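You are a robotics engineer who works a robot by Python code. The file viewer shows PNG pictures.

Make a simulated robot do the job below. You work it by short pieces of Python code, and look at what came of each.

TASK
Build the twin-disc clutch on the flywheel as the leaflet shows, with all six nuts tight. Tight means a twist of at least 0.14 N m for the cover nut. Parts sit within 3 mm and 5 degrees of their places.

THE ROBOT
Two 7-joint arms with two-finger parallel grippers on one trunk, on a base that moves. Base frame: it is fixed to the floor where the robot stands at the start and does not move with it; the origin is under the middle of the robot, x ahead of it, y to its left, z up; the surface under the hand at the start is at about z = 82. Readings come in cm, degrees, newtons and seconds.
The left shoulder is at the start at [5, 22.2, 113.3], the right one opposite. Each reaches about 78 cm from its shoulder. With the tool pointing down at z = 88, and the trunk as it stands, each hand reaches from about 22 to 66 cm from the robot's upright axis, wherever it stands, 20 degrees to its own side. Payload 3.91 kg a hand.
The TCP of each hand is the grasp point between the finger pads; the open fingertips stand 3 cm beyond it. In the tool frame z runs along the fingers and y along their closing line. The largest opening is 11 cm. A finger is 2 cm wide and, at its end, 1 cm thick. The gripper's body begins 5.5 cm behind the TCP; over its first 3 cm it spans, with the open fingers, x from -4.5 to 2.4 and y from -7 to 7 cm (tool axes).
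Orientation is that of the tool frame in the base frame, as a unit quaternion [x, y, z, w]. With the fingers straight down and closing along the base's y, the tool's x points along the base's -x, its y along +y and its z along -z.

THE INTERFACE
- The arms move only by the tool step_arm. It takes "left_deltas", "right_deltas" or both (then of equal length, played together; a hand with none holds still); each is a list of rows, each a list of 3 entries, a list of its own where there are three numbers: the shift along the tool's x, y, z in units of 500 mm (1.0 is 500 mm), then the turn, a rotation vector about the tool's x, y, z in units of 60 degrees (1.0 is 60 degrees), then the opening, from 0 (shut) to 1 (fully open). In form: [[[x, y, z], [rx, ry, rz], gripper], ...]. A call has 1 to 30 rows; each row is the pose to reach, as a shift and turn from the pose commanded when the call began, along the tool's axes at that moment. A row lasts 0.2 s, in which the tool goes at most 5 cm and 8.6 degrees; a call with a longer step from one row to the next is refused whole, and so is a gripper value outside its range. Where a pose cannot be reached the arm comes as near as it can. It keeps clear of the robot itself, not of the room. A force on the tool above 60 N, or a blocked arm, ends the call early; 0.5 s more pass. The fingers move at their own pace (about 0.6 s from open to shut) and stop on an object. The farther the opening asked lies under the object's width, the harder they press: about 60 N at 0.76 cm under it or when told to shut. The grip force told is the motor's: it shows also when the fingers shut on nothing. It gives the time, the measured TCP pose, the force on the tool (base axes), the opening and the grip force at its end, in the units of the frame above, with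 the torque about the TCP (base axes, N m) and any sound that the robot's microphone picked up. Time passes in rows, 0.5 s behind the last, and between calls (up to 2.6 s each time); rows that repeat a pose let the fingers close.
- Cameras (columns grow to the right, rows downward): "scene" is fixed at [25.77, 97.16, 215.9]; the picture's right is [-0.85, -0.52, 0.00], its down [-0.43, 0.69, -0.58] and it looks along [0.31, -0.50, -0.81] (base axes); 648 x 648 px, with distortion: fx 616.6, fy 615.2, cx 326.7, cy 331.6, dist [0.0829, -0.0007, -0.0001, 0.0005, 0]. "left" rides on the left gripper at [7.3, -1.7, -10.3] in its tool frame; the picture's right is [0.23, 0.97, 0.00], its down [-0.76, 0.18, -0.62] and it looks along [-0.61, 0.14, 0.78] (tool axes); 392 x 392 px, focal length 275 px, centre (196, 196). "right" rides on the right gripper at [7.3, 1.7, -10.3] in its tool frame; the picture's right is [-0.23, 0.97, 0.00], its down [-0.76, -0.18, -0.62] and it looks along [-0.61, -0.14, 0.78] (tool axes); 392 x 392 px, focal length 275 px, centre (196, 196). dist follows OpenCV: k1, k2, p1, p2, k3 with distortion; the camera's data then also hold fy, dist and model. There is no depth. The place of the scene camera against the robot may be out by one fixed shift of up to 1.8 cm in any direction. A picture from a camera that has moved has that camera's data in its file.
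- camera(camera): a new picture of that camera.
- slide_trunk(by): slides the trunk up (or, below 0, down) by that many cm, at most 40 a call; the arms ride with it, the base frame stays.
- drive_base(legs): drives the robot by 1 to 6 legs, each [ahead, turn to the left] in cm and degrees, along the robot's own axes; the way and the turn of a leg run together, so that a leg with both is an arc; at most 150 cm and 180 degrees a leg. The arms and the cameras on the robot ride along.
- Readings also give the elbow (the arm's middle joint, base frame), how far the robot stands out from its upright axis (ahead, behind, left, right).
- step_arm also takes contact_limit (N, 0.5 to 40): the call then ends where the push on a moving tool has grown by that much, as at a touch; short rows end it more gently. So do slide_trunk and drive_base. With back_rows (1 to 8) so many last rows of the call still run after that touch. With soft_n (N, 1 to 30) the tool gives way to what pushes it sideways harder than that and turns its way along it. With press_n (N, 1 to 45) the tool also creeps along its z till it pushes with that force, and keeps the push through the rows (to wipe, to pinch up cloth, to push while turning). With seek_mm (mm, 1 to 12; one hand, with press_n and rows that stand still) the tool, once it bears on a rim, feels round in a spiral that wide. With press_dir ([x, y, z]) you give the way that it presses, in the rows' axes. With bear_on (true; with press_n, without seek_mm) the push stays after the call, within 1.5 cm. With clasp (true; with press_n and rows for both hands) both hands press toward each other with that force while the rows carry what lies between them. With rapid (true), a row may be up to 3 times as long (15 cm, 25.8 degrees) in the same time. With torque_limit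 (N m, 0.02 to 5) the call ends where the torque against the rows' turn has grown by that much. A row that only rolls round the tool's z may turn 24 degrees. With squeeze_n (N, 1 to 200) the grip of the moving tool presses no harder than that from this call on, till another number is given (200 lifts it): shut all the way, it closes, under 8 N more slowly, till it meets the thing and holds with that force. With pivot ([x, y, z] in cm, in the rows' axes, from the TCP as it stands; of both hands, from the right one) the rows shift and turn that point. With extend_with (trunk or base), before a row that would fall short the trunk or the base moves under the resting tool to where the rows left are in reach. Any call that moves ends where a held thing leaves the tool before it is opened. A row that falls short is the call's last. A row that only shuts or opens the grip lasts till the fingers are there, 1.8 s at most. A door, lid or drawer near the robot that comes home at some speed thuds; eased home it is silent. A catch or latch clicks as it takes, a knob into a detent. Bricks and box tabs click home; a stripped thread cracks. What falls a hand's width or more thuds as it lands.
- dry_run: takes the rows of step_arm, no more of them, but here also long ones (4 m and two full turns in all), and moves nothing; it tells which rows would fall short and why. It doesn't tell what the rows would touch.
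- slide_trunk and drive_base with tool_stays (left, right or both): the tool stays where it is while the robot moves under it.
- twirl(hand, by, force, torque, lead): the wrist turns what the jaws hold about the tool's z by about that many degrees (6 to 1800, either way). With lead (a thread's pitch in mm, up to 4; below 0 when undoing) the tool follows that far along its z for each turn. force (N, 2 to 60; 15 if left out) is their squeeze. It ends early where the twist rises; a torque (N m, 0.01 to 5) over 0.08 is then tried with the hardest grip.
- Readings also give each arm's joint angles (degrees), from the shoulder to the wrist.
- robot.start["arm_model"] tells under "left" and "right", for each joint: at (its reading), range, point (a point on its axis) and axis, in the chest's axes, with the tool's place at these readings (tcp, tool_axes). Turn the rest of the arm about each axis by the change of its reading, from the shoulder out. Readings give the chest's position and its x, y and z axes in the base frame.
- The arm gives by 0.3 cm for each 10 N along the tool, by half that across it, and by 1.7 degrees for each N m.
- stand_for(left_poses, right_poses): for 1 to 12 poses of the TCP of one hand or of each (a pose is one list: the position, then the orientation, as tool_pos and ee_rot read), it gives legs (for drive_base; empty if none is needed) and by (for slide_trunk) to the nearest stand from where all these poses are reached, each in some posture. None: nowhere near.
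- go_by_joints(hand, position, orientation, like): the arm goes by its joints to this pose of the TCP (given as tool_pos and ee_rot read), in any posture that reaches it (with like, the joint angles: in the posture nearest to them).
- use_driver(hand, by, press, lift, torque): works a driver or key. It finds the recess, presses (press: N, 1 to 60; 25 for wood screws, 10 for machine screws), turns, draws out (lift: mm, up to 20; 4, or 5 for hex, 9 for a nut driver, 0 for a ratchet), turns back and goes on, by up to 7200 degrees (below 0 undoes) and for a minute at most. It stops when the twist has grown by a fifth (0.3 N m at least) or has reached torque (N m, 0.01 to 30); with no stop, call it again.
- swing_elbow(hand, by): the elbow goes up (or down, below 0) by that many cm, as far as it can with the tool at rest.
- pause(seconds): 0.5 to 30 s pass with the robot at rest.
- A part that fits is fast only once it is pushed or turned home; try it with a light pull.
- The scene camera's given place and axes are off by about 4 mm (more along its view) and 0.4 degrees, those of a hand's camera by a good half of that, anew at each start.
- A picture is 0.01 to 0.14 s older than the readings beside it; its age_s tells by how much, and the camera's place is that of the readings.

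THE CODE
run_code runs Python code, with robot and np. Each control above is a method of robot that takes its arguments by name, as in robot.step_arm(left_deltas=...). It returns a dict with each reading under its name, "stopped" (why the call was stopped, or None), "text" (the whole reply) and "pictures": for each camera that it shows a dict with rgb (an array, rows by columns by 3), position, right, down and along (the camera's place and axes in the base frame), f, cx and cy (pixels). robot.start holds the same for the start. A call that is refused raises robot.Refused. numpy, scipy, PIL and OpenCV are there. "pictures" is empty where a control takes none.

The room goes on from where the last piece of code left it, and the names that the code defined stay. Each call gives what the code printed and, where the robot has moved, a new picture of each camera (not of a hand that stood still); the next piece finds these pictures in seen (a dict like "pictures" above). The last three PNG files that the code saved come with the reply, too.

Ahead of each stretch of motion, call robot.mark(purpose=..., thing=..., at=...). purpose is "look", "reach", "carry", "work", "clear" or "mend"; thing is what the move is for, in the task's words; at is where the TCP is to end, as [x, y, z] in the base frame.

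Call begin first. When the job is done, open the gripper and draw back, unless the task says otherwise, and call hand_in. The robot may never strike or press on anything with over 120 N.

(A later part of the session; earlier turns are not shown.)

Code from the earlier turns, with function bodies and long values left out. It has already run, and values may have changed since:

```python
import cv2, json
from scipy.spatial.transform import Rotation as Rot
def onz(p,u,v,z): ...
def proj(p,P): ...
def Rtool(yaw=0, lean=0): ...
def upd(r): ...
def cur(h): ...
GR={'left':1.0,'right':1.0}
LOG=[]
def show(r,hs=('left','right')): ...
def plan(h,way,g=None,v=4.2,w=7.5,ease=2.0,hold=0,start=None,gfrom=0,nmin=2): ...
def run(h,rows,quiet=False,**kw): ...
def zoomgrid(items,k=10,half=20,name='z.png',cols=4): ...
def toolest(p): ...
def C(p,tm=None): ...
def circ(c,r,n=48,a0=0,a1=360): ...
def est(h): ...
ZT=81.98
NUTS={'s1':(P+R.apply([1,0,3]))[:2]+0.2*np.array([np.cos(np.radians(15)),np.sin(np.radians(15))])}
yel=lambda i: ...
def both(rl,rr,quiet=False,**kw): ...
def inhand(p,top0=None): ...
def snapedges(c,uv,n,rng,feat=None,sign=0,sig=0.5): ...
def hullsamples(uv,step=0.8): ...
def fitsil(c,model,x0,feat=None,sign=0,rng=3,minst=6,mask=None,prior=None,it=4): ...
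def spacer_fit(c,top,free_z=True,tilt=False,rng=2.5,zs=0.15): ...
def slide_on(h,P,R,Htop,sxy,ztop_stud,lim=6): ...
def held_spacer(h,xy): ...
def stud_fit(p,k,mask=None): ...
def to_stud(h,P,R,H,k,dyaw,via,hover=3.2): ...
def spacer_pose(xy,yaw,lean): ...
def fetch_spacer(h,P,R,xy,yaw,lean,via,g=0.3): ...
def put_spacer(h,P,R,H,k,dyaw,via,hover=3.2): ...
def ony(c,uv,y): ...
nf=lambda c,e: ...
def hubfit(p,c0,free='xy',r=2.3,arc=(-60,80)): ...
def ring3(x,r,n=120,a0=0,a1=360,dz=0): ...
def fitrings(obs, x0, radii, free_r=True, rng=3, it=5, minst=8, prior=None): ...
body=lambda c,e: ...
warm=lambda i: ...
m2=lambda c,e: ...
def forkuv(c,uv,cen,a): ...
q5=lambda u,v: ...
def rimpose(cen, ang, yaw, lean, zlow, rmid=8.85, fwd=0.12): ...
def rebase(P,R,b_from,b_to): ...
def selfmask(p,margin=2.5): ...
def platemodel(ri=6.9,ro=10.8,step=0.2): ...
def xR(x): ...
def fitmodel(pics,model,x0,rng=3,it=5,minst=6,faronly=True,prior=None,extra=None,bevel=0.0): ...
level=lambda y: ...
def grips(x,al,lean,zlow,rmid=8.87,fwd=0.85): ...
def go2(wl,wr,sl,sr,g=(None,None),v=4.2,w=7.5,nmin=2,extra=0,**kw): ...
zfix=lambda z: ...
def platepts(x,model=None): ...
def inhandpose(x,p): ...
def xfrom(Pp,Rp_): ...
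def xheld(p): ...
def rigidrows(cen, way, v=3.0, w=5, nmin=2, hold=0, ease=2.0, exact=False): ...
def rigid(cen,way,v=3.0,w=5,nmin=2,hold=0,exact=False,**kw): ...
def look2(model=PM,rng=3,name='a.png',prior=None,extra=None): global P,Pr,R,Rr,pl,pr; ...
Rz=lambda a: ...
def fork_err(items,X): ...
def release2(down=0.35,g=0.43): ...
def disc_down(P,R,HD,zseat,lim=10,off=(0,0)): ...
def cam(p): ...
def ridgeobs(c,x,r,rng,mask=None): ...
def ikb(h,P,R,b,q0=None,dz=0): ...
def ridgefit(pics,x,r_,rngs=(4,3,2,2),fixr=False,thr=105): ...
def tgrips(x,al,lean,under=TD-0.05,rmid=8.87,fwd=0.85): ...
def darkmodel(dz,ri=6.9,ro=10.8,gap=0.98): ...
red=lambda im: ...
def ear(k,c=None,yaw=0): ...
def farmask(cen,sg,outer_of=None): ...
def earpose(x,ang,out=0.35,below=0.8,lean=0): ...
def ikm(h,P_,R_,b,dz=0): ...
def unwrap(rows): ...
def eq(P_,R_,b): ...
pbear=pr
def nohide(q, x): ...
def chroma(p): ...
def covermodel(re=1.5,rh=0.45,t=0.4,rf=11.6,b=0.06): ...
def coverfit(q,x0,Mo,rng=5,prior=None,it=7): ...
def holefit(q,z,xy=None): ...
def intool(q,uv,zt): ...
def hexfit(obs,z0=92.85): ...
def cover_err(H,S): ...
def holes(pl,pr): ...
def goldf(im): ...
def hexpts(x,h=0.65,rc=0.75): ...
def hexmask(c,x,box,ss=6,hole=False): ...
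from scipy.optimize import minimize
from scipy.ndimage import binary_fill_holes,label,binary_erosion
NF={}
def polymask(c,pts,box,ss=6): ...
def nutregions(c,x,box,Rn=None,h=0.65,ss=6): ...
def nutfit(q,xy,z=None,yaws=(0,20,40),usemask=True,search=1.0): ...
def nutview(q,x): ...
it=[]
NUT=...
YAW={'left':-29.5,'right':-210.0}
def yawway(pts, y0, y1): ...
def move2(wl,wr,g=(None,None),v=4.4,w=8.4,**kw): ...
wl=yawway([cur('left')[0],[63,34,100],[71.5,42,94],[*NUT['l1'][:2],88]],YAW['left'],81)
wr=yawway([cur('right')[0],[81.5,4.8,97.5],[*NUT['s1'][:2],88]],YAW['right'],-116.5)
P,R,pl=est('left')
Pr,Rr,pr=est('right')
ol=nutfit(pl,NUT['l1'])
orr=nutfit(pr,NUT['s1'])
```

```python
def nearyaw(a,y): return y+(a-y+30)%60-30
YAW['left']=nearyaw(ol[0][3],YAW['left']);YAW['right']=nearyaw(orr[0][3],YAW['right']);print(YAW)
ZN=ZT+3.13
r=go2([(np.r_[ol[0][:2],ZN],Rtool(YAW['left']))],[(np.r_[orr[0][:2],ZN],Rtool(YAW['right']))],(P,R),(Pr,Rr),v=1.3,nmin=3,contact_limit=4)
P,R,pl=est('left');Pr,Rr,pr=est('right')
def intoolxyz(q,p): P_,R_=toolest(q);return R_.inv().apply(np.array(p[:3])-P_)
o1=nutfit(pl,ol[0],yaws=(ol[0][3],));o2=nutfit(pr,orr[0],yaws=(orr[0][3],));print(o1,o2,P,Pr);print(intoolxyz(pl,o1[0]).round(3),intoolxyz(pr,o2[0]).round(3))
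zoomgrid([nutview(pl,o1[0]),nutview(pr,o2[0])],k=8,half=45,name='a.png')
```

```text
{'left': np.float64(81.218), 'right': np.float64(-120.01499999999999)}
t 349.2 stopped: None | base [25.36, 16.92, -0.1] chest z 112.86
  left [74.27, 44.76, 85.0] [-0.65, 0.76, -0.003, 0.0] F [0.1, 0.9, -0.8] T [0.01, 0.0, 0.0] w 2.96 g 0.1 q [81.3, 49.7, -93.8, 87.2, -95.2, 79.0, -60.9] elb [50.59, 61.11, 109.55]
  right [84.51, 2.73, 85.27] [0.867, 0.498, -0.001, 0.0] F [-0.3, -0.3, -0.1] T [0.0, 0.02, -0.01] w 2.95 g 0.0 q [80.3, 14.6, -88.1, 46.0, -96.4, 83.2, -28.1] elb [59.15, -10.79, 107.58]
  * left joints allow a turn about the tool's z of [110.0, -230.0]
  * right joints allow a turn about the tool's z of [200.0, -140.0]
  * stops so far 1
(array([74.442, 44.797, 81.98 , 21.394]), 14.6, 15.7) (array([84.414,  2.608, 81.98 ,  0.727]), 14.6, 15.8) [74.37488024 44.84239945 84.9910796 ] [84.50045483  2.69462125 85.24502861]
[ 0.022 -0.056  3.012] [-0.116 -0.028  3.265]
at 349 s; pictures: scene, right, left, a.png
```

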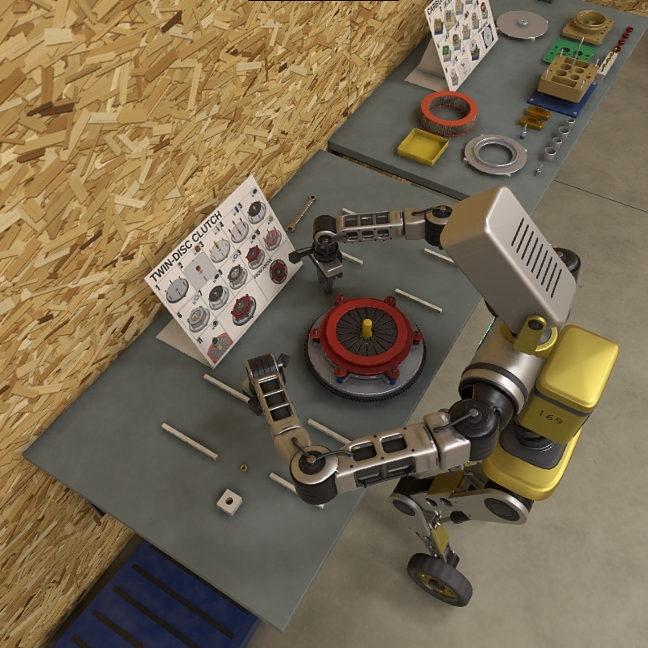

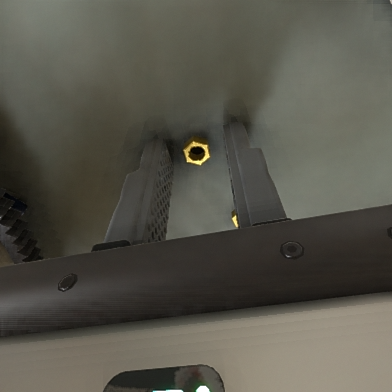

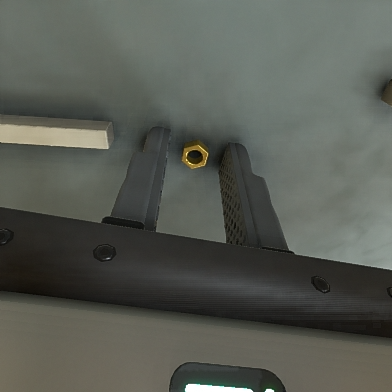

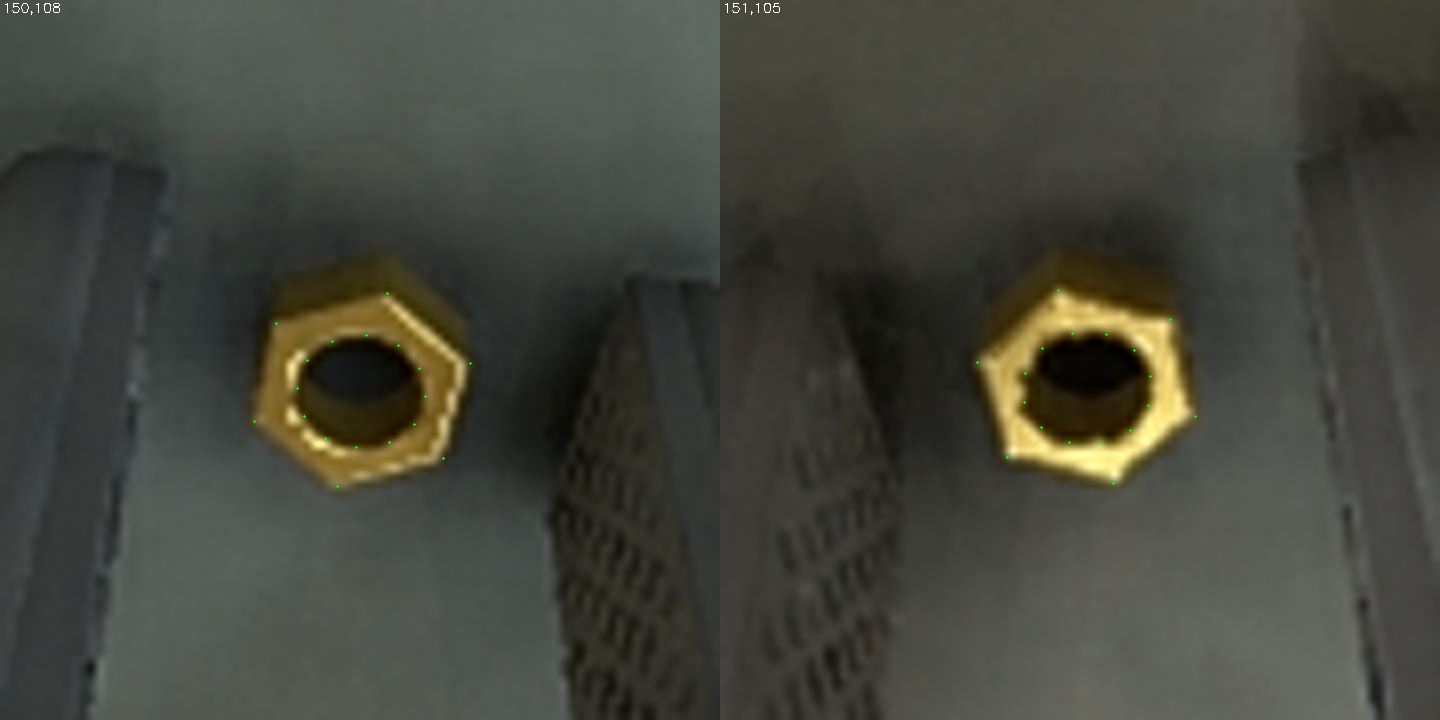

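```python
def closerows(q,x,zt=3.12):
    d=intoolxyz(q,x);s_=(np.r_[d[0],d[1],d[2]-zt]/50).tolist()
    return [[s_,[0,0,0],0.2],[s_,[0,0,0],0.0],[s_,[0,0,0],0.0]]
r=both(closerows(pl,o1[0]),closerows(pr,o2[0]),squeeze_n=20)
P,R,pl=est('left');Pr,Rr,pr=est('right')
o1=nutfit(pl,o1[0],yaws=(o1[0][3],));o2=nutfit(pr,o2[0],yaws=(o2[0][3],));print(o1,o2,P,Pr);NT={'left':intoolxyz(pl,o1[0]),'right':intoolxyz(pr,o2[0])};print(NT)
zoomgrid([nutview(pl,o1[0]),nutview(pr,o2[0])],k=8,half=45,name='a.png')
```

```text
t 350.9 stopped: None | base [25.36, 16.92, -0.1] chest z 112.86
  left [74.37, 44.85, 85.16] [-0.65, 0.76, -0.003, 0.0] F [0.4, 0.7, 0.5] T [0.01, 0.03, -0.03] w 1.23 g 19.4 q [81.4, 49.7, -93.7, 87.3, -95.1, 79.2, -60.9] elb [50.73, 60.82, 109.61]
  right [84.25, 2.6, 85.13] [0.867, 0.499, -0.001, 0.0] F [-0.4, -0.7, 0.4] T [-0.02, 0.01, 0.0] w 1.25 g 19.0 q [80.2, 15.1, -88.1, 46.9, -96.4, 83.0, -27.8] elb [59.33, -10.93, 108.03]
  * left joints allow a turn about the tool's z of [110.0, -230.0]
  * right joints allow a turn about the tool's z of [200.0, -140.0]
  * stops so far 1
(array([74.369, 44.857, 81.98 , 21.79 ]), 14.8, 12.6) (array([84.194,  2.678, 81.98 ,  0.455]), 14.4, 16.9) [74.37530663 44.83420132 85.17737068] [84.20912508  2.6800496  85.15062446]
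{'left': array([-0.03410177,  0.02748393,  3.19715819]), 'right': array([-0.00632761, -0.00904067,  3.17064199])}
at 351 s; pictures: scene, right, left, a.png
```

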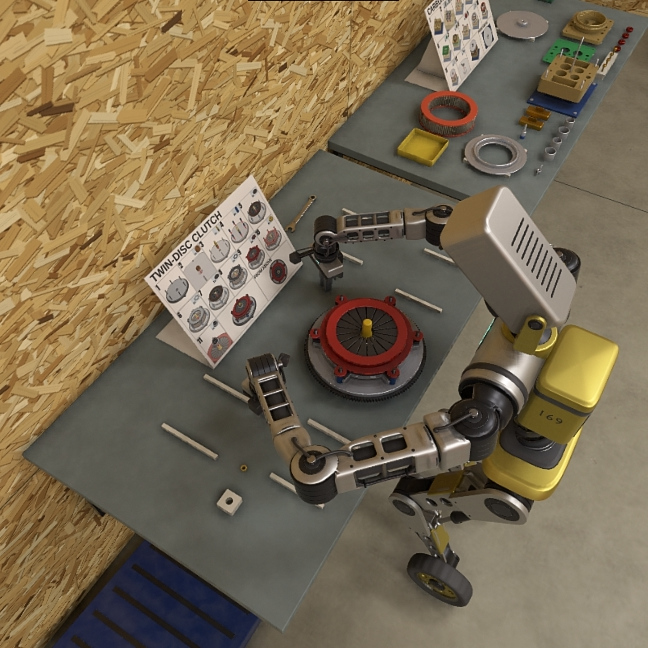

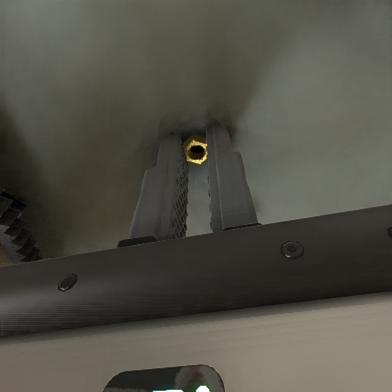

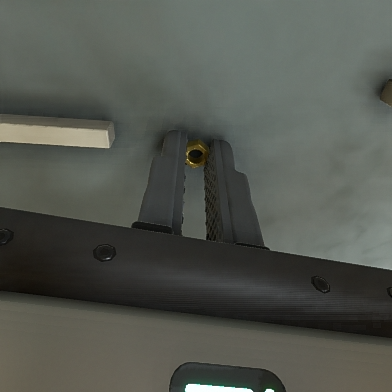

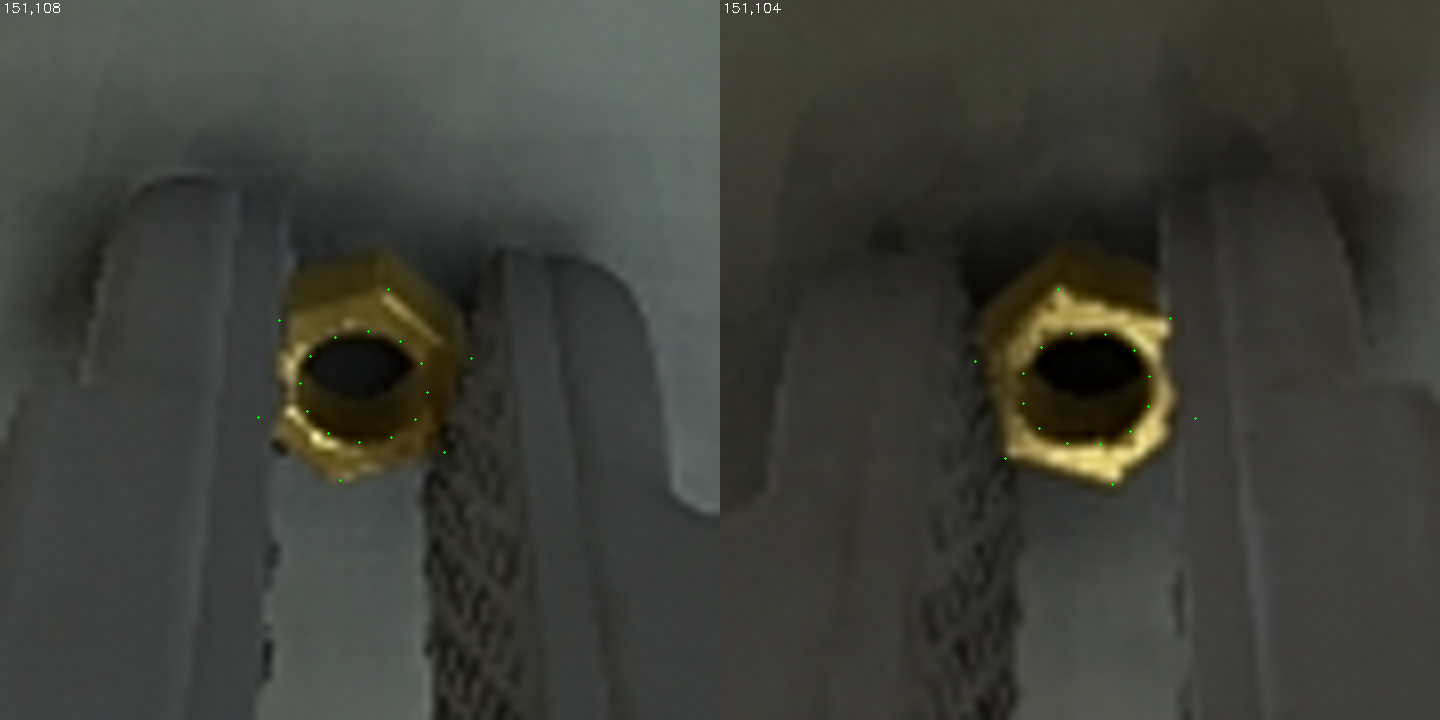

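```python
SXY={0:(74.62,23.12),1:(63.78,29.38),2:(52.84,23.04),3:(52.9,10.5),4:(63.82,4.2),5:(74.68,10.6)};ZS=92.87
robot.mark(purpose='carry',thing='cover nuts',at=[74.68,10.6,96.0])
zh=ZS+3.18+2.5
wl=yawway([P,P+[-.3,-.3,3],[71,41.5,95],[62.5,33.5,99.2],[*SXY[2],zh]],YAW['left'],230)
wr=yawway([Pr,Pr+[0,0,3],[82.8,4,94],[78,8,98.5],[*SXY[5],zh]],YAW['right'],30)
r=move2(wl,wr);YAW.update(left=230,right=30)
P,R,pl=est('left');Pr,Rr,pr=est('right')
it=[(q,*proj(C(q),[np.r_[SXY[k],ZS]])[0]+[0,8],proj(C(q),np.vstack([circ(np.r_[SXY[k],ZS],.34,20),circ(np.r_[SXY[k],91.3],.53,20)]))) for q,k in((pl,2),(pr,5))]
zoomgrid(it,k=12,half=32,name='a.png');print([np.round(a[1:3],1) for a in it])
```

```text
rows 20 20
t 355.3 stopped: None | base [25.36, 16.92, -0.1] chest z 112.1
  left [52.62, 22.96, 98.44] [0.906, 0.422, -0.002, -0.001] F [0.1, -0.1, 0.2] T [-0.03, -0.05, 0.01] w 1.23 g 19.5 q [103.4, 28.1, -90.1, 130.1, -76.7, 87.1, 151.4] elb [56.64, 51.48, 118.17]
  right [74.85, 10.39, 98.56] [-0.26, 0.965, 0.001, 0.0] F [-0.1, 0.0, -0.3] T [0.01, 0.01, 0.02] w 1.25 g 18.8 q [92.9, 19.9, -83.9, 79.7, -88.6, 97.5, -150.1] elb [58.9, -13.36, 113.86]
  * left joints allow a turn about the tool's z of [320.0, -20.0]
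  * right joints allow a turn about the tool's z of [320.0, -20.0]
  * stops so far 1
[array([198.4, 136.8]), array([200. , 131.2])]
at 355 s; pictures: scene, right, left, a.png
```

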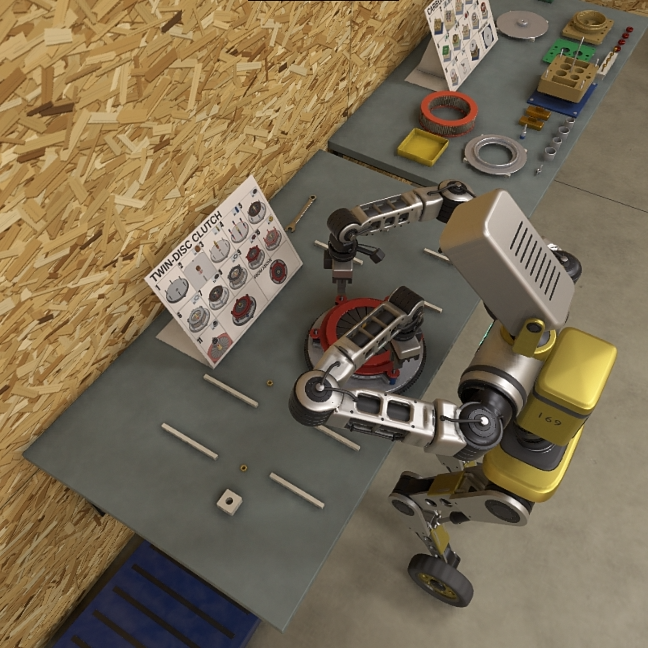

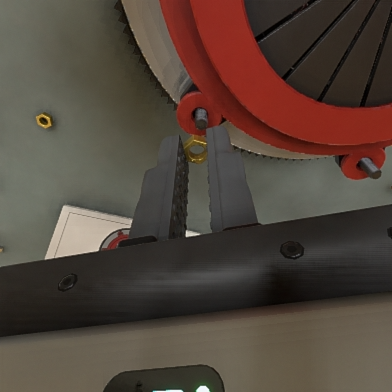

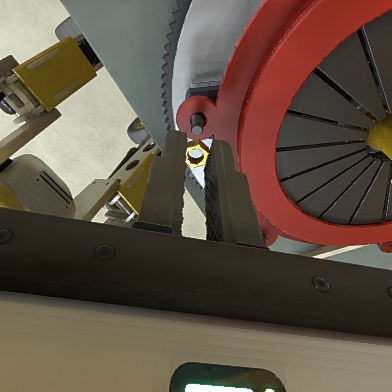

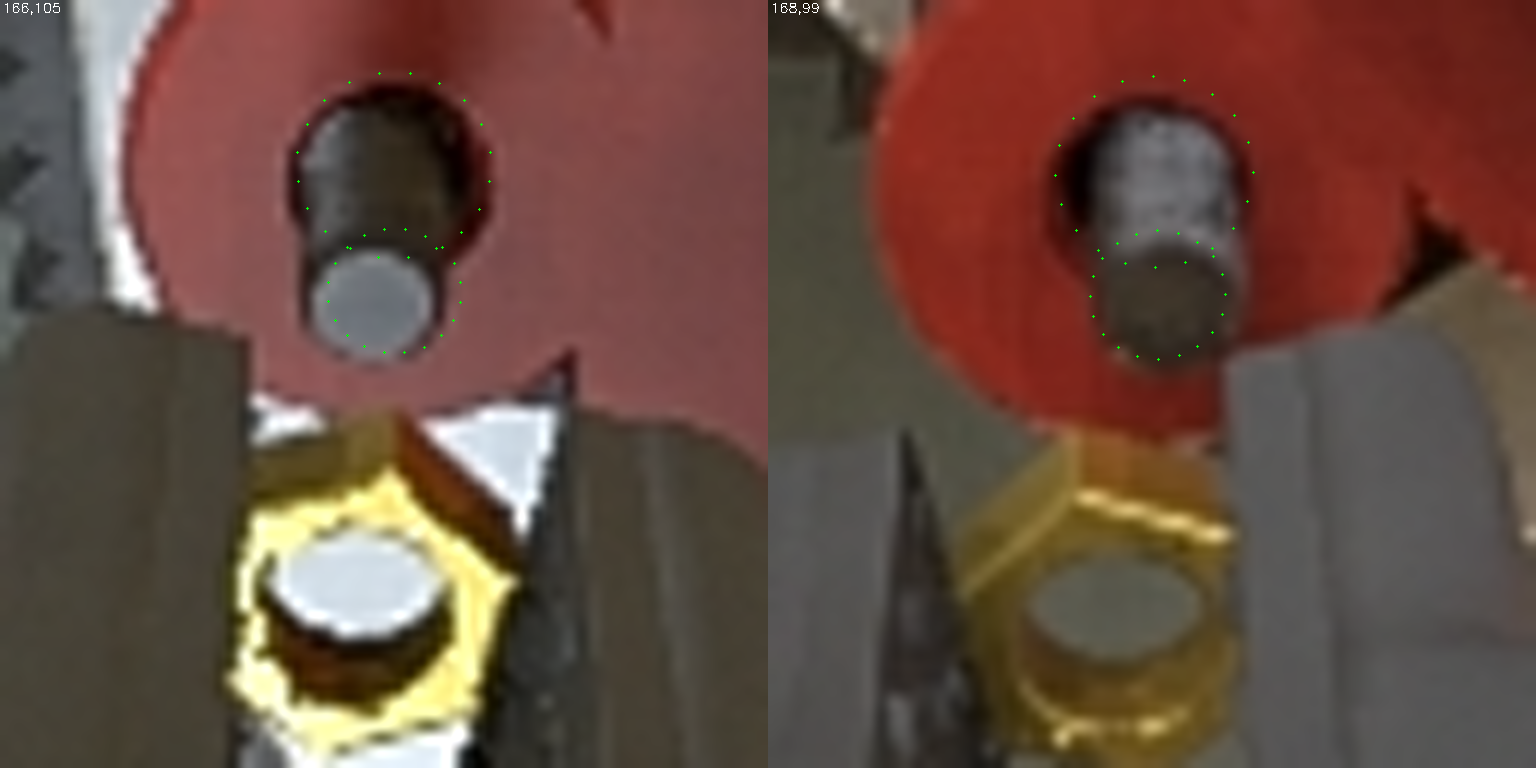

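```python
def nutin(q,uv,zt): return intool(q,uv,zt-.325)+[0,0,.325]
NT['left']=nutin(pl,(195.3,153.4),3.19);NT['right']=nutin(pr,(196.5,149.1),3.17);print(NT)
SS={'left':onz(C(pl),196.5,129.8,ZS),'right':onz(C(pr),201.0,124.2,ZS)};print(SS)
def overstud(h,gap):
    R_=Rtool(YAW[h]);return SS[h]+[0,0,gap]-R_.apply(NT[h]),R_
gl,gr=overstud('left',.2),overstud('right',.2)
r=go2([(gl[0]+[0,0,1],gl[1]),gl],[(gr[0]+[0,0,1],gr[1]),gr],(P,R),(Pr,Rr),v=1.0,nmin=3,contact_limit=3)
P,R,pl=est('left');Pr,Rr,pr=est('right')
for q in(pl,pr): h=q['h'];print(h,(intoolxyz(q,SS[h])-NT[h]).round(3))
it=[(q,196,148,proj(C(q),np.vstack([circ(SS[q['h']],.31,20),circ(SS[q['h']]-[0,0,1.55],.53,20)]))) for q in(pl,pr)]
zoomgrid(it,k=14,half=26,name='a.png')
```

```text
{'left': array([-0.05369485, -0.00887842,  3.19      ]), 'right': array([0.00527841, 0.00493235, 3.17      ])}
{'left': array([52.7083488 , 23.03649095, 92.87      ]), 'right': array([74.72594168, 10.67765581, 92.87      ])}
t 356.8 stopped: None | base [25.36, 16.92, -0.1] chest z 112.1
  left [52.89, 23.19, 96.34] [0.908, 0.42, 0.001, 0.0] F [1.5, -0.2, 0.1] T [0.02, -0.01, -0.03] w 1.23 g 19.0 q [101.2, 28.0, -92.7, 130.8, -80.9, 85.7, 151.9] elb [57.13, 51.73, 117.13]
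  right [74.72, 10.7, 96.22] [-0.26, 0.966, 0.001, 0.0] F [-0.1, -0.4, -0.4] T [0.02, 0.01, 0.0] w 1.25 g 19.1 q [90.7, 20.0, -85.0, 80.6, -90.2, 95.2, -149.3] elb [58.91, -13.64, 112.65]
  * left joints allow a turn about the tool's z of [320.0, -20.0]
  * right joints allow a turn about the tool's z of [320.0, -20.0]
  * stops so far 1
left [-0.06  -0.042  0.291]
right [ 0.051 -0.074  0.202]
at 357 s; pictures: scene, right, left, a.png
```

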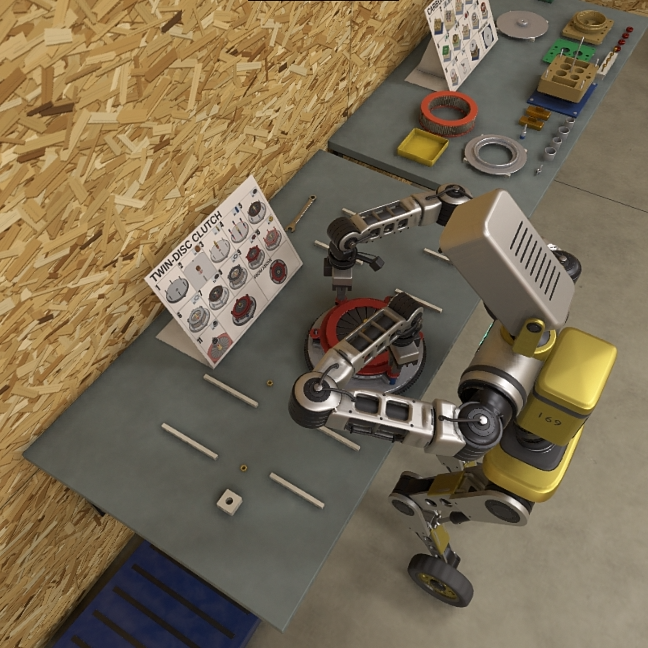

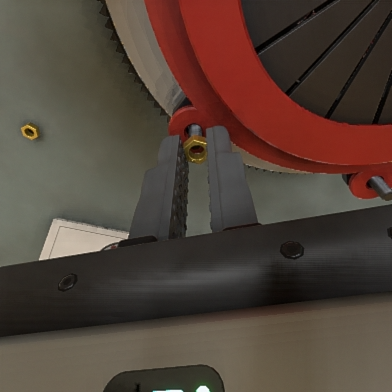

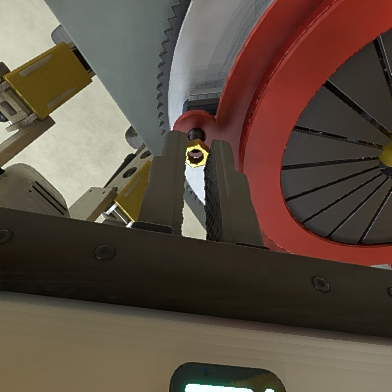

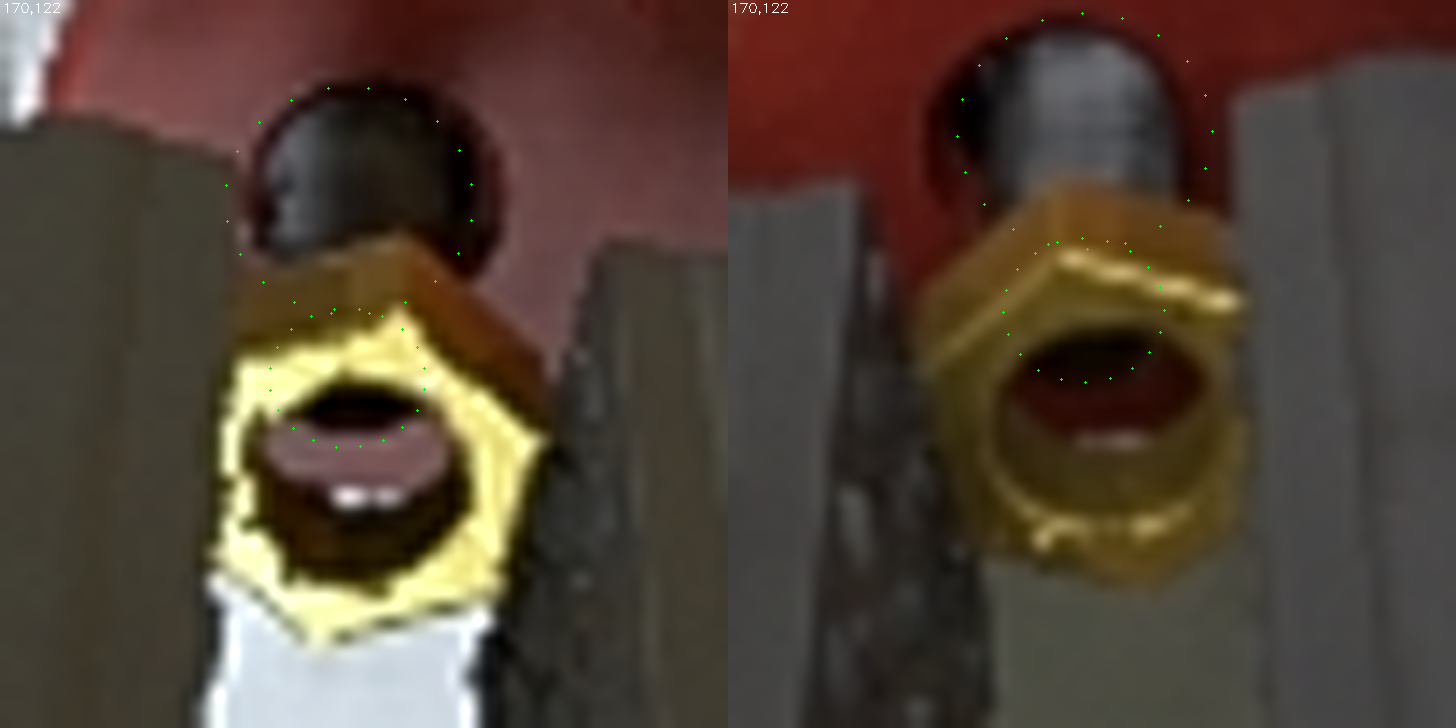

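```python
robot.mark(purpose='work',thing='cover nut',at=[74.7,10.7,94.5])
rows=[[[.04/50,-.065/50,z/50],[0,0,0],0.0] for z in(.05,.15,.25,.35,.45,.55,.65)]
r=run('right',rows,contact_limit=3)
Pr,Rr,pr=est('right');print(Pr,(intoolxyz(pr,SS['right'])-NT['right']).round(3))
zoomgrid([(pr,196,148,proj(C(pr),np.vstack([circ(SS['right'],.31,20),circ(SS['right']-[0,0,1.55],.53,20)])))],k=14,half=26,name='a.png')
```

```text
t 358.6 stopped: None | base [25.36, 16.92, -0.1] chest z 112.1
  right [74.64, 10.53, 95.57] [-0.26, 0.966, 0.001, 0.0] F [0.4, 0.8, -0.6] T [0.01, 0.0, -0.01] w 1.25 g 19.2 q [90.0, 20.3, -85.4, 81.0, -90.7, 94.6, -149.3] elb [58.89, -13.56, 111.92]
  * right joints allow a turn about the tool's z of [320.0, -20.0]
  * stops so far 1
[74.699655   10.60540187 95.53299833] [-0.062  0.04  -0.507]
at 359 s; pictures: scene, right, a.png
```

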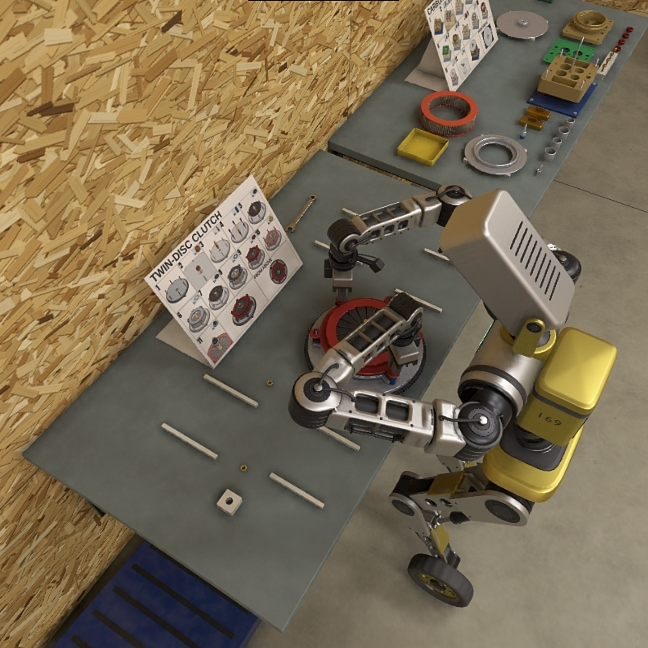

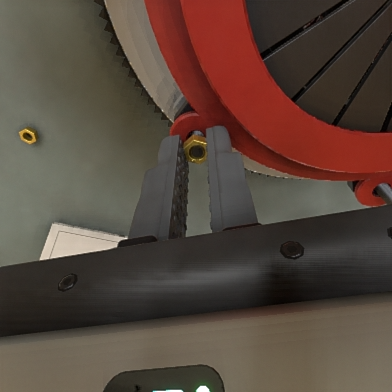

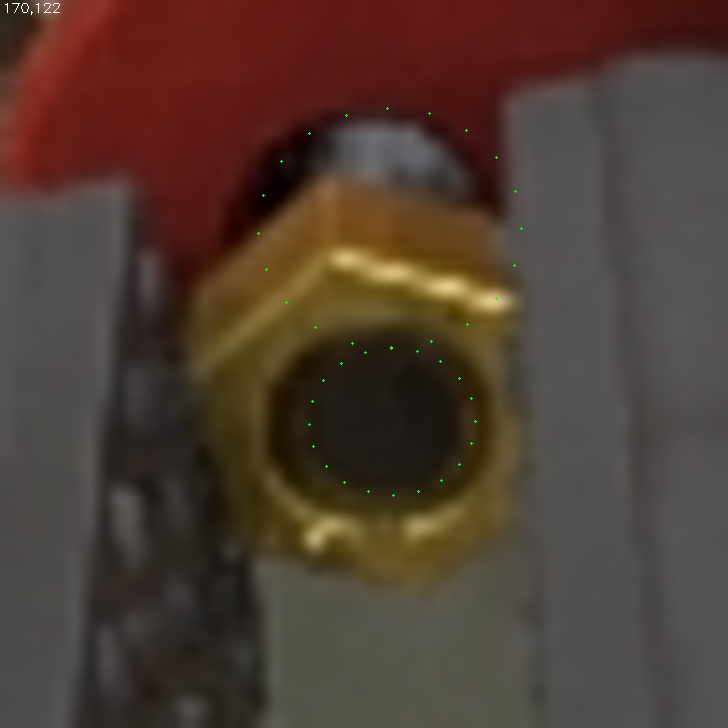

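```python
rows=[[[0,0,z/50],[0,0,0],0.0] for z in np.arange(.12,1.25,.12)]
r=run('right',rows,contact_limit=3)
Pr,Rr,pr=est('right');print(Pr,(intoolxyz(pr,SS['right'])-NT['right']).round(3))
zoomgrid([(pr,196,148,proj(C(pr),np.vstack([circ(SS['right'],.31,20),circ(SS['right']-[0,0,1.55],.53,20)])))],k=14,half=26,name='a.png')
```

```text
t 360.5 stopped: stopped in row 7 (right hand): the force on the tool changed by as much as was asked; the commanded pose now lies on the row's line, as far along as the tool got | base [25.36, 16.92, -0.1] chest z 112.1
  right [74.78, 10.63, 95.06] [-0.26, 0.966, 0.001, 0.0] F [0.9, 0.5, 0.5] T [0.02, -0.02, -0.04] w 1.25 g 19.3 q [89.6, 20.3, -85.6, 81.0, -91.0, 94.2, -149.2] elb [58.86, -13.5, 111.91]
  * right joints allow a turn about the tool's z of [320.0, -20.0]
  * stops so far 1
  * stopped in row 7 (right hand) the force on the tool changed by as much as was asked; the commanded pose now lies on the row's line, as far along as the tool got
[74.75946743 10.61398782 95.01255431] [-0.007  0.064 -1.027]
at 360 s; pictures: scene, right, a.png
```

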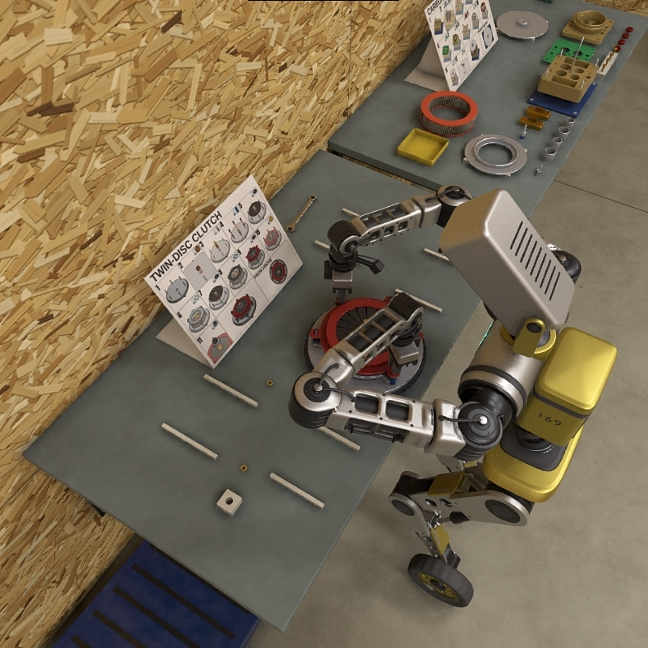

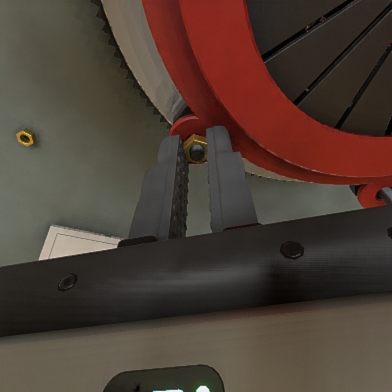

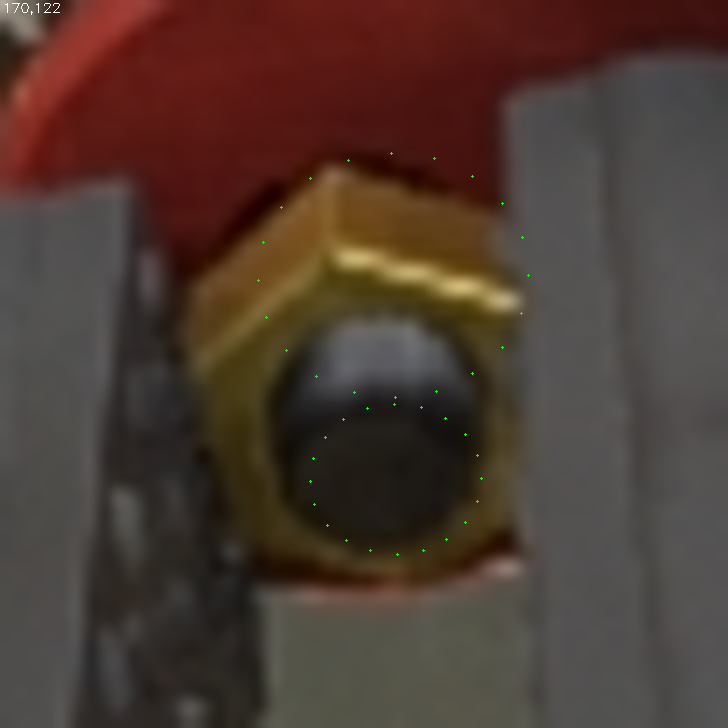

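```python
r=upd(robot.twirl(hand='right',by=720,force=15,torque=0.25,lead=1.25));print(r['text'])
Pr,Rr,pr=est('right');print(Pr,(intoolxyz(pr,SS['right'])).round(3))
zoomgrid([(pr,196,150,proj(C(pr),np.vstack([circ(SS['right'],.31,20)])))],k=10,half=45,name='a.png')
```

```text
t: 396.0
left_tool_pos: [52.9, 23.19, 96.34]
left_ee_rot: [0.908, 0.42, 0.001, 0.0]
left_wrist_force: [0.4, 0.1, 0.2]
left_mean force: [0.02, -0.43, 0.03]
left_torque: [-0.03, -0.01, -0.02]
left_width: 1.23
left_gripper_force: 19.6
left_joint angles: [101.2, 28.0, -92.7, 130.8, -80.8, 85.7, 151.9]
left_elbow: [57.13, 51.73, 117.13]
right_tool_pos: [74.64, 10.58, 94.83]
right_ee_rot: [0.969, 0.249, 0.002, 0.003]
right_wrist_force: [-0.8, 0.4, 0.6]
right_mean force: [-0.13, 0.09, 0.13]
right_torque: [0.0, 0.01, 0.01]
right_width: 2.15
right_gripper_force: 0.0
right_joint angles: [87.1, 20.1, -82.4, 81.5, -94.1, 96.1, 32.2]
right_elbow: [58.97, -13.36, 110.82]
trunk travel left (down, up): [-36.2, 12.0]
robot x, y, heading: [25.36, 16.92, -0.1]
stands out: [59.0, 29.3, 40.0, 37.1]
chest position: [25.27, 17.13, 112.1]
chest axes: [[1.0, 0.0018, 0.0], [-0.0018, 1.0, 0.0], [0.0, 0.0, 1.0]]
stops so far: 1
fingers rolled: 720.0
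strokes: 5
[74.61915438 10.59012793 94.82136158] [ 0.131 -0.039  1.951]
at 396 s; pictures: scene, right, a.png
```

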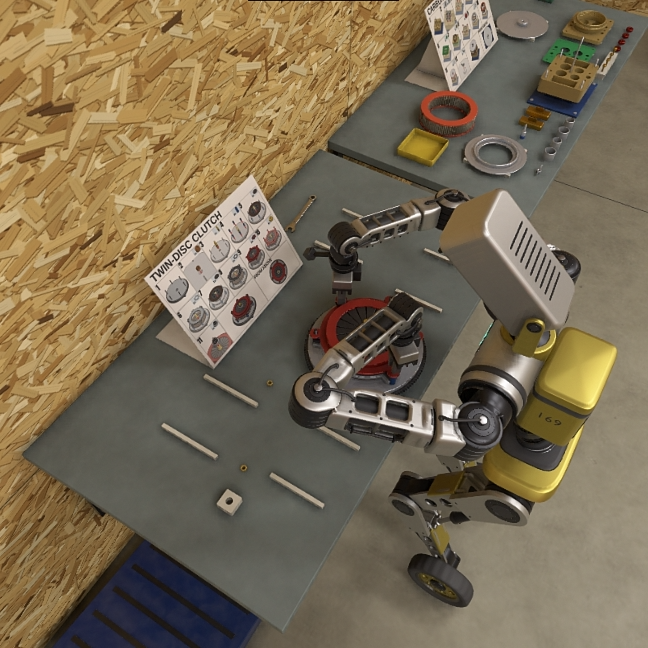

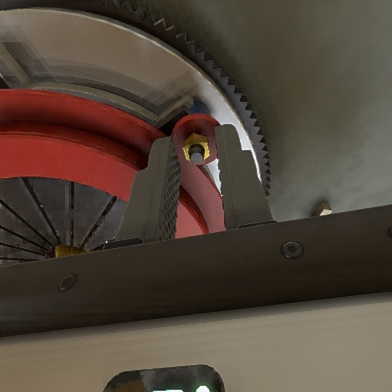

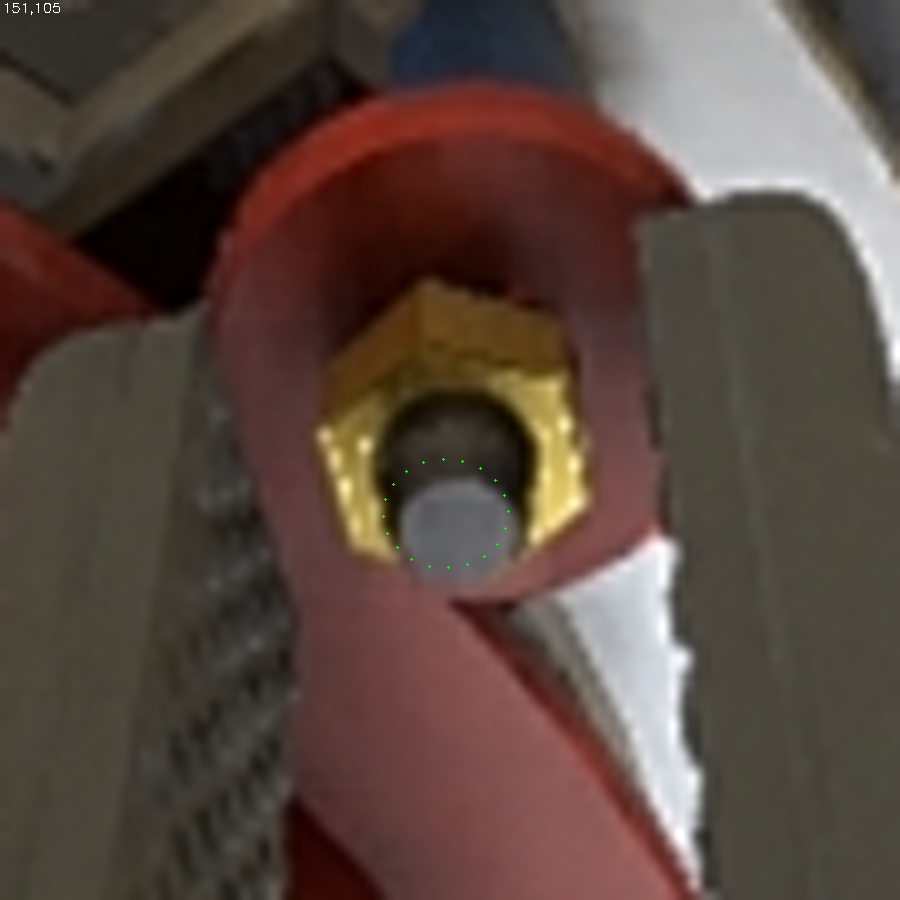

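```python
def tw(h,by=1800,torque=0.25,force=15):
    r=upd(robot.twirl(hand=h,by=by,force=force,torque=torque,lead=1.25));show(r,(h,));GR[h]=r[h+'_width']/11;return r
r=tw('right',1440)
Pr,Rr,pr=est('right');print(Pr,(intoolxyz(pr,SS['right'])).round(3))
zoomgrid([(pr,196,150,proj(C(pr),np.vstack([circ(SS['right'],.31,20)])))],k=10,half=45,name='a.png')
```

```text
t 470.1 stopped: the twist at the wrist rose to the torque asked for | base [25.36, 16.92, -0.1] chest z 112.1
  right [74.67, 10.56, 94.55] [0.51, 0.86, 0.0, 0.001] F [0.0, 0.4, 0.6] T [0.02, -0.02, -0.02] w 2.08 g 0.0 q [87.3, 20.1, -83.3, 81.1, -93.6, 95.4, -57.8] elb [58.97, -13.36, 110.82]
  * stops so far 1
  * fingers rolled 867.0
  * strokes 10
[74.7062558  10.65584306 94.48207503] [0.012 0.027 1.612]
at 470 s; pictures: scene, right, a.png
```

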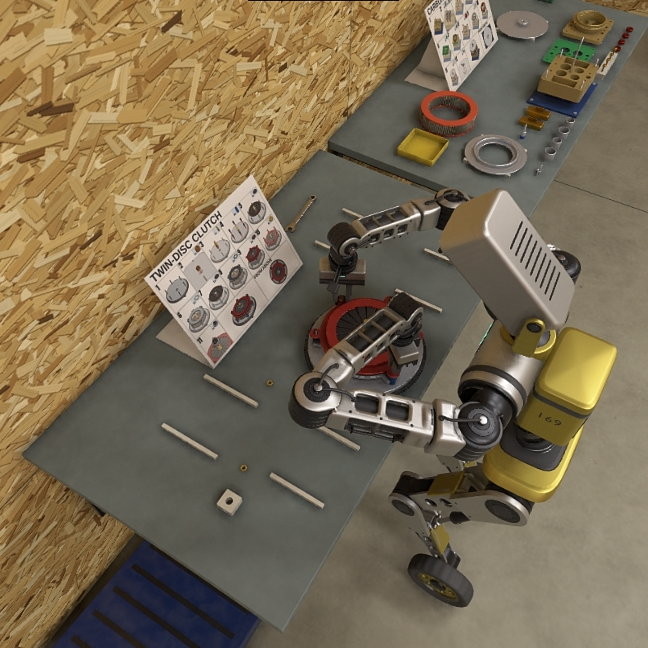

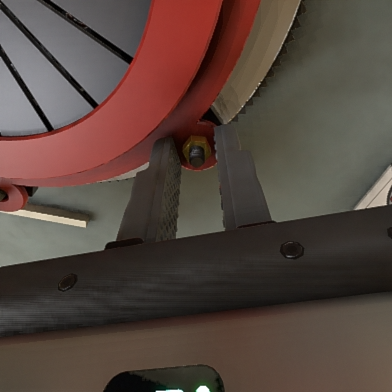

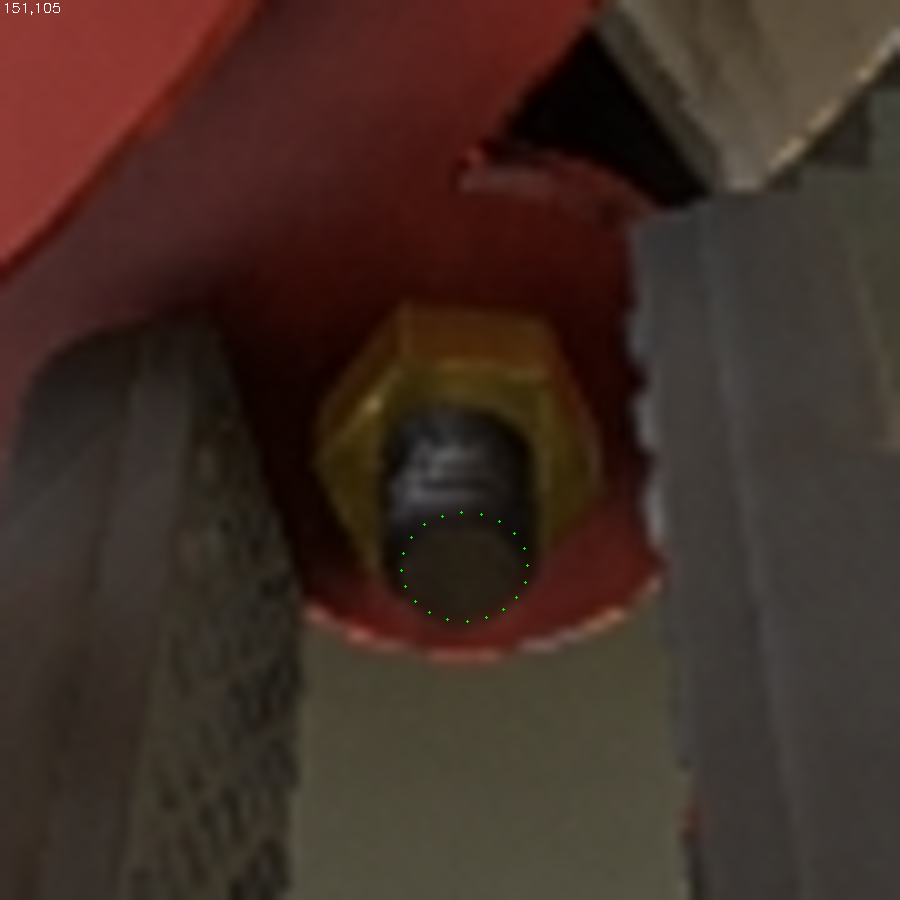

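```python
import time;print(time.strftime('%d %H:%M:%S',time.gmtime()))
def yawof(h): 
    x=cur(h)[1].apply([-1,0,0]);return np.degrees(np.arctan2(x[1],x[0]))
robot.mark(purpose='work',thing='cover nut',at=[52.75,23.05,94.5])
def slideon(h,dx,dy,gap):
    zs=list(np.arange(.1,gap+.3,.15))+list(np.arange(gap+.4,gap+1.45,.17))
    return run(h,[[[dx/50,dy/50,z/50],[0,0,0],0.0] for z in zs],contact_limit=3)
r=slideon('left',-.01,0.0,.29)
P,R,pl=est('left');print(P,(intoolxyz(pl,SS['left'])-NT['left']).round(3))
zoomgrid([(pl,196,150,proj(C(pl),np.vstack([circ(SS['left'],.31,20)])))],k=14,half=26,name='a.png');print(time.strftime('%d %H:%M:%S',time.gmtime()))
```

```text
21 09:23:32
t 472.6 stopped: stopped in row 10 (left hand): the force on the tool changed by as much as was asked; the commanded pose now lies on the row's line, as far along as the tool got | base [25.36, 16.92, -0.1] chest z 112.1
  left [52.87, 23.18, 95.16] [0.908, 0.42, 0.001, 0.0] F [1.1, -0.2, 0.4] T [0.0, 0.01, 0.02] w 1.22 g 18.9 q [99.8, 27.9, -94.2, 131.1, -83.2, 84.8, 152.2] elb [56.99, 51.63, 116.31]
  * left joints allow a turn about the tool's z of [320.0, -20.0]
  * stops so far 1
  * stopped in row 10 (left hand) the force on the tool changed by as much as was asked; the commanded pose now lies on the row's line, as far along as the tool got
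[52.80408785 23.1940738  95.13165838] [-0.134  0.039 -0.929]
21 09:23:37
at 473 s; pictures: scene, left, a.png
```

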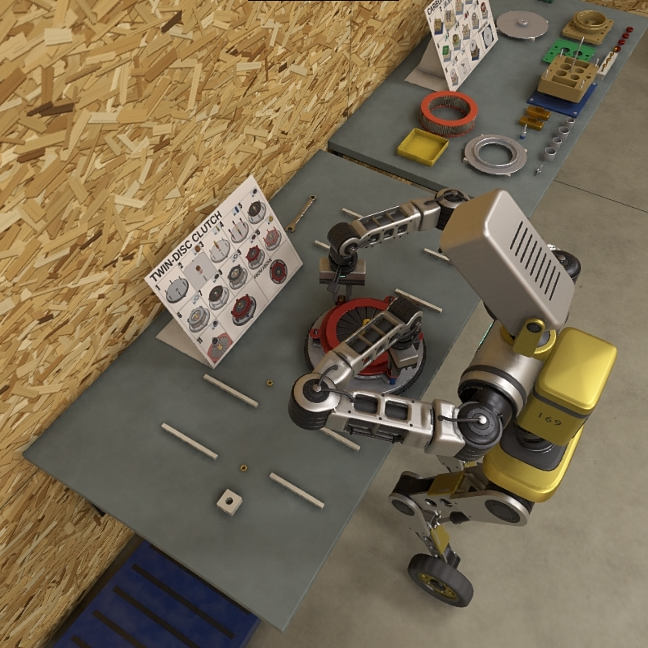

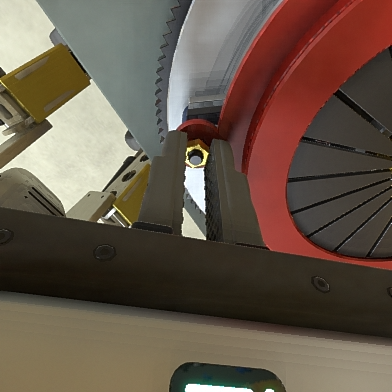

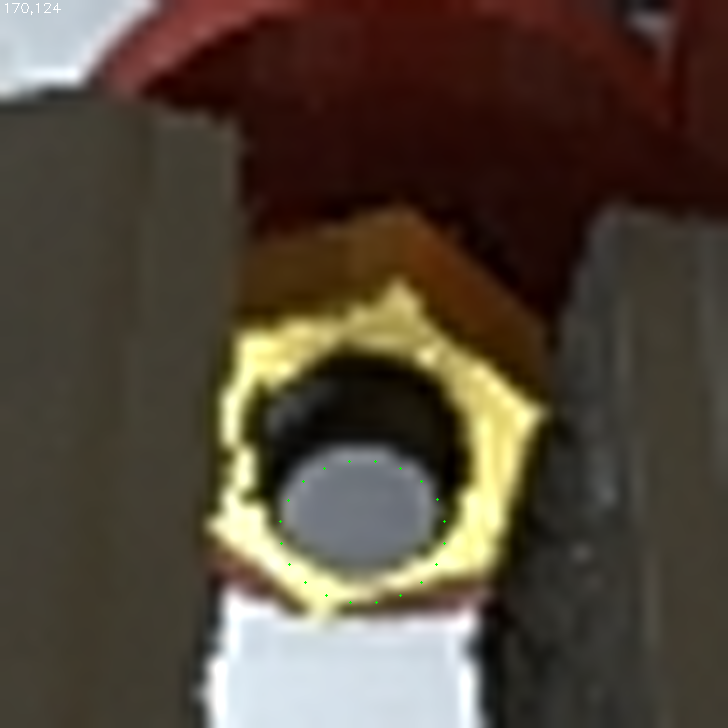

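```python
r=tw('left',1800)
P,R,pl=est('left');print(P,(intoolxyz(pl,SS['left'])).round(3))
zoomgrid([(pl,196,150,proj(C(pl),np.vstack([circ(SS['left'],.31,20)])))],k=10,half=45,name='a.png')
```

```text
t 537.4 stopped: None | base [25.36, 16.92, -0.1] chest z 112.1
  left [52.79, 23.11, 94.58] [0.583, 0.812, -0.005, 0.004] F [0.2, 0.2, -0.1] T [-0.03, -0.03, -0.02] w 2.05 g 0.2 q [79.8, 27.2, -77.1, 131.5, -91.6, 101.5, -148.3] elb [57.17, 51.51, 107.8]
  * stops so far 1
  * fingers rolled 1380.0
  * strokes 8
[52.7824322  23.08392446 94.66568879] [-0.    -0.077  1.796]
at 537 s; pictures: scene, left, a.png
```

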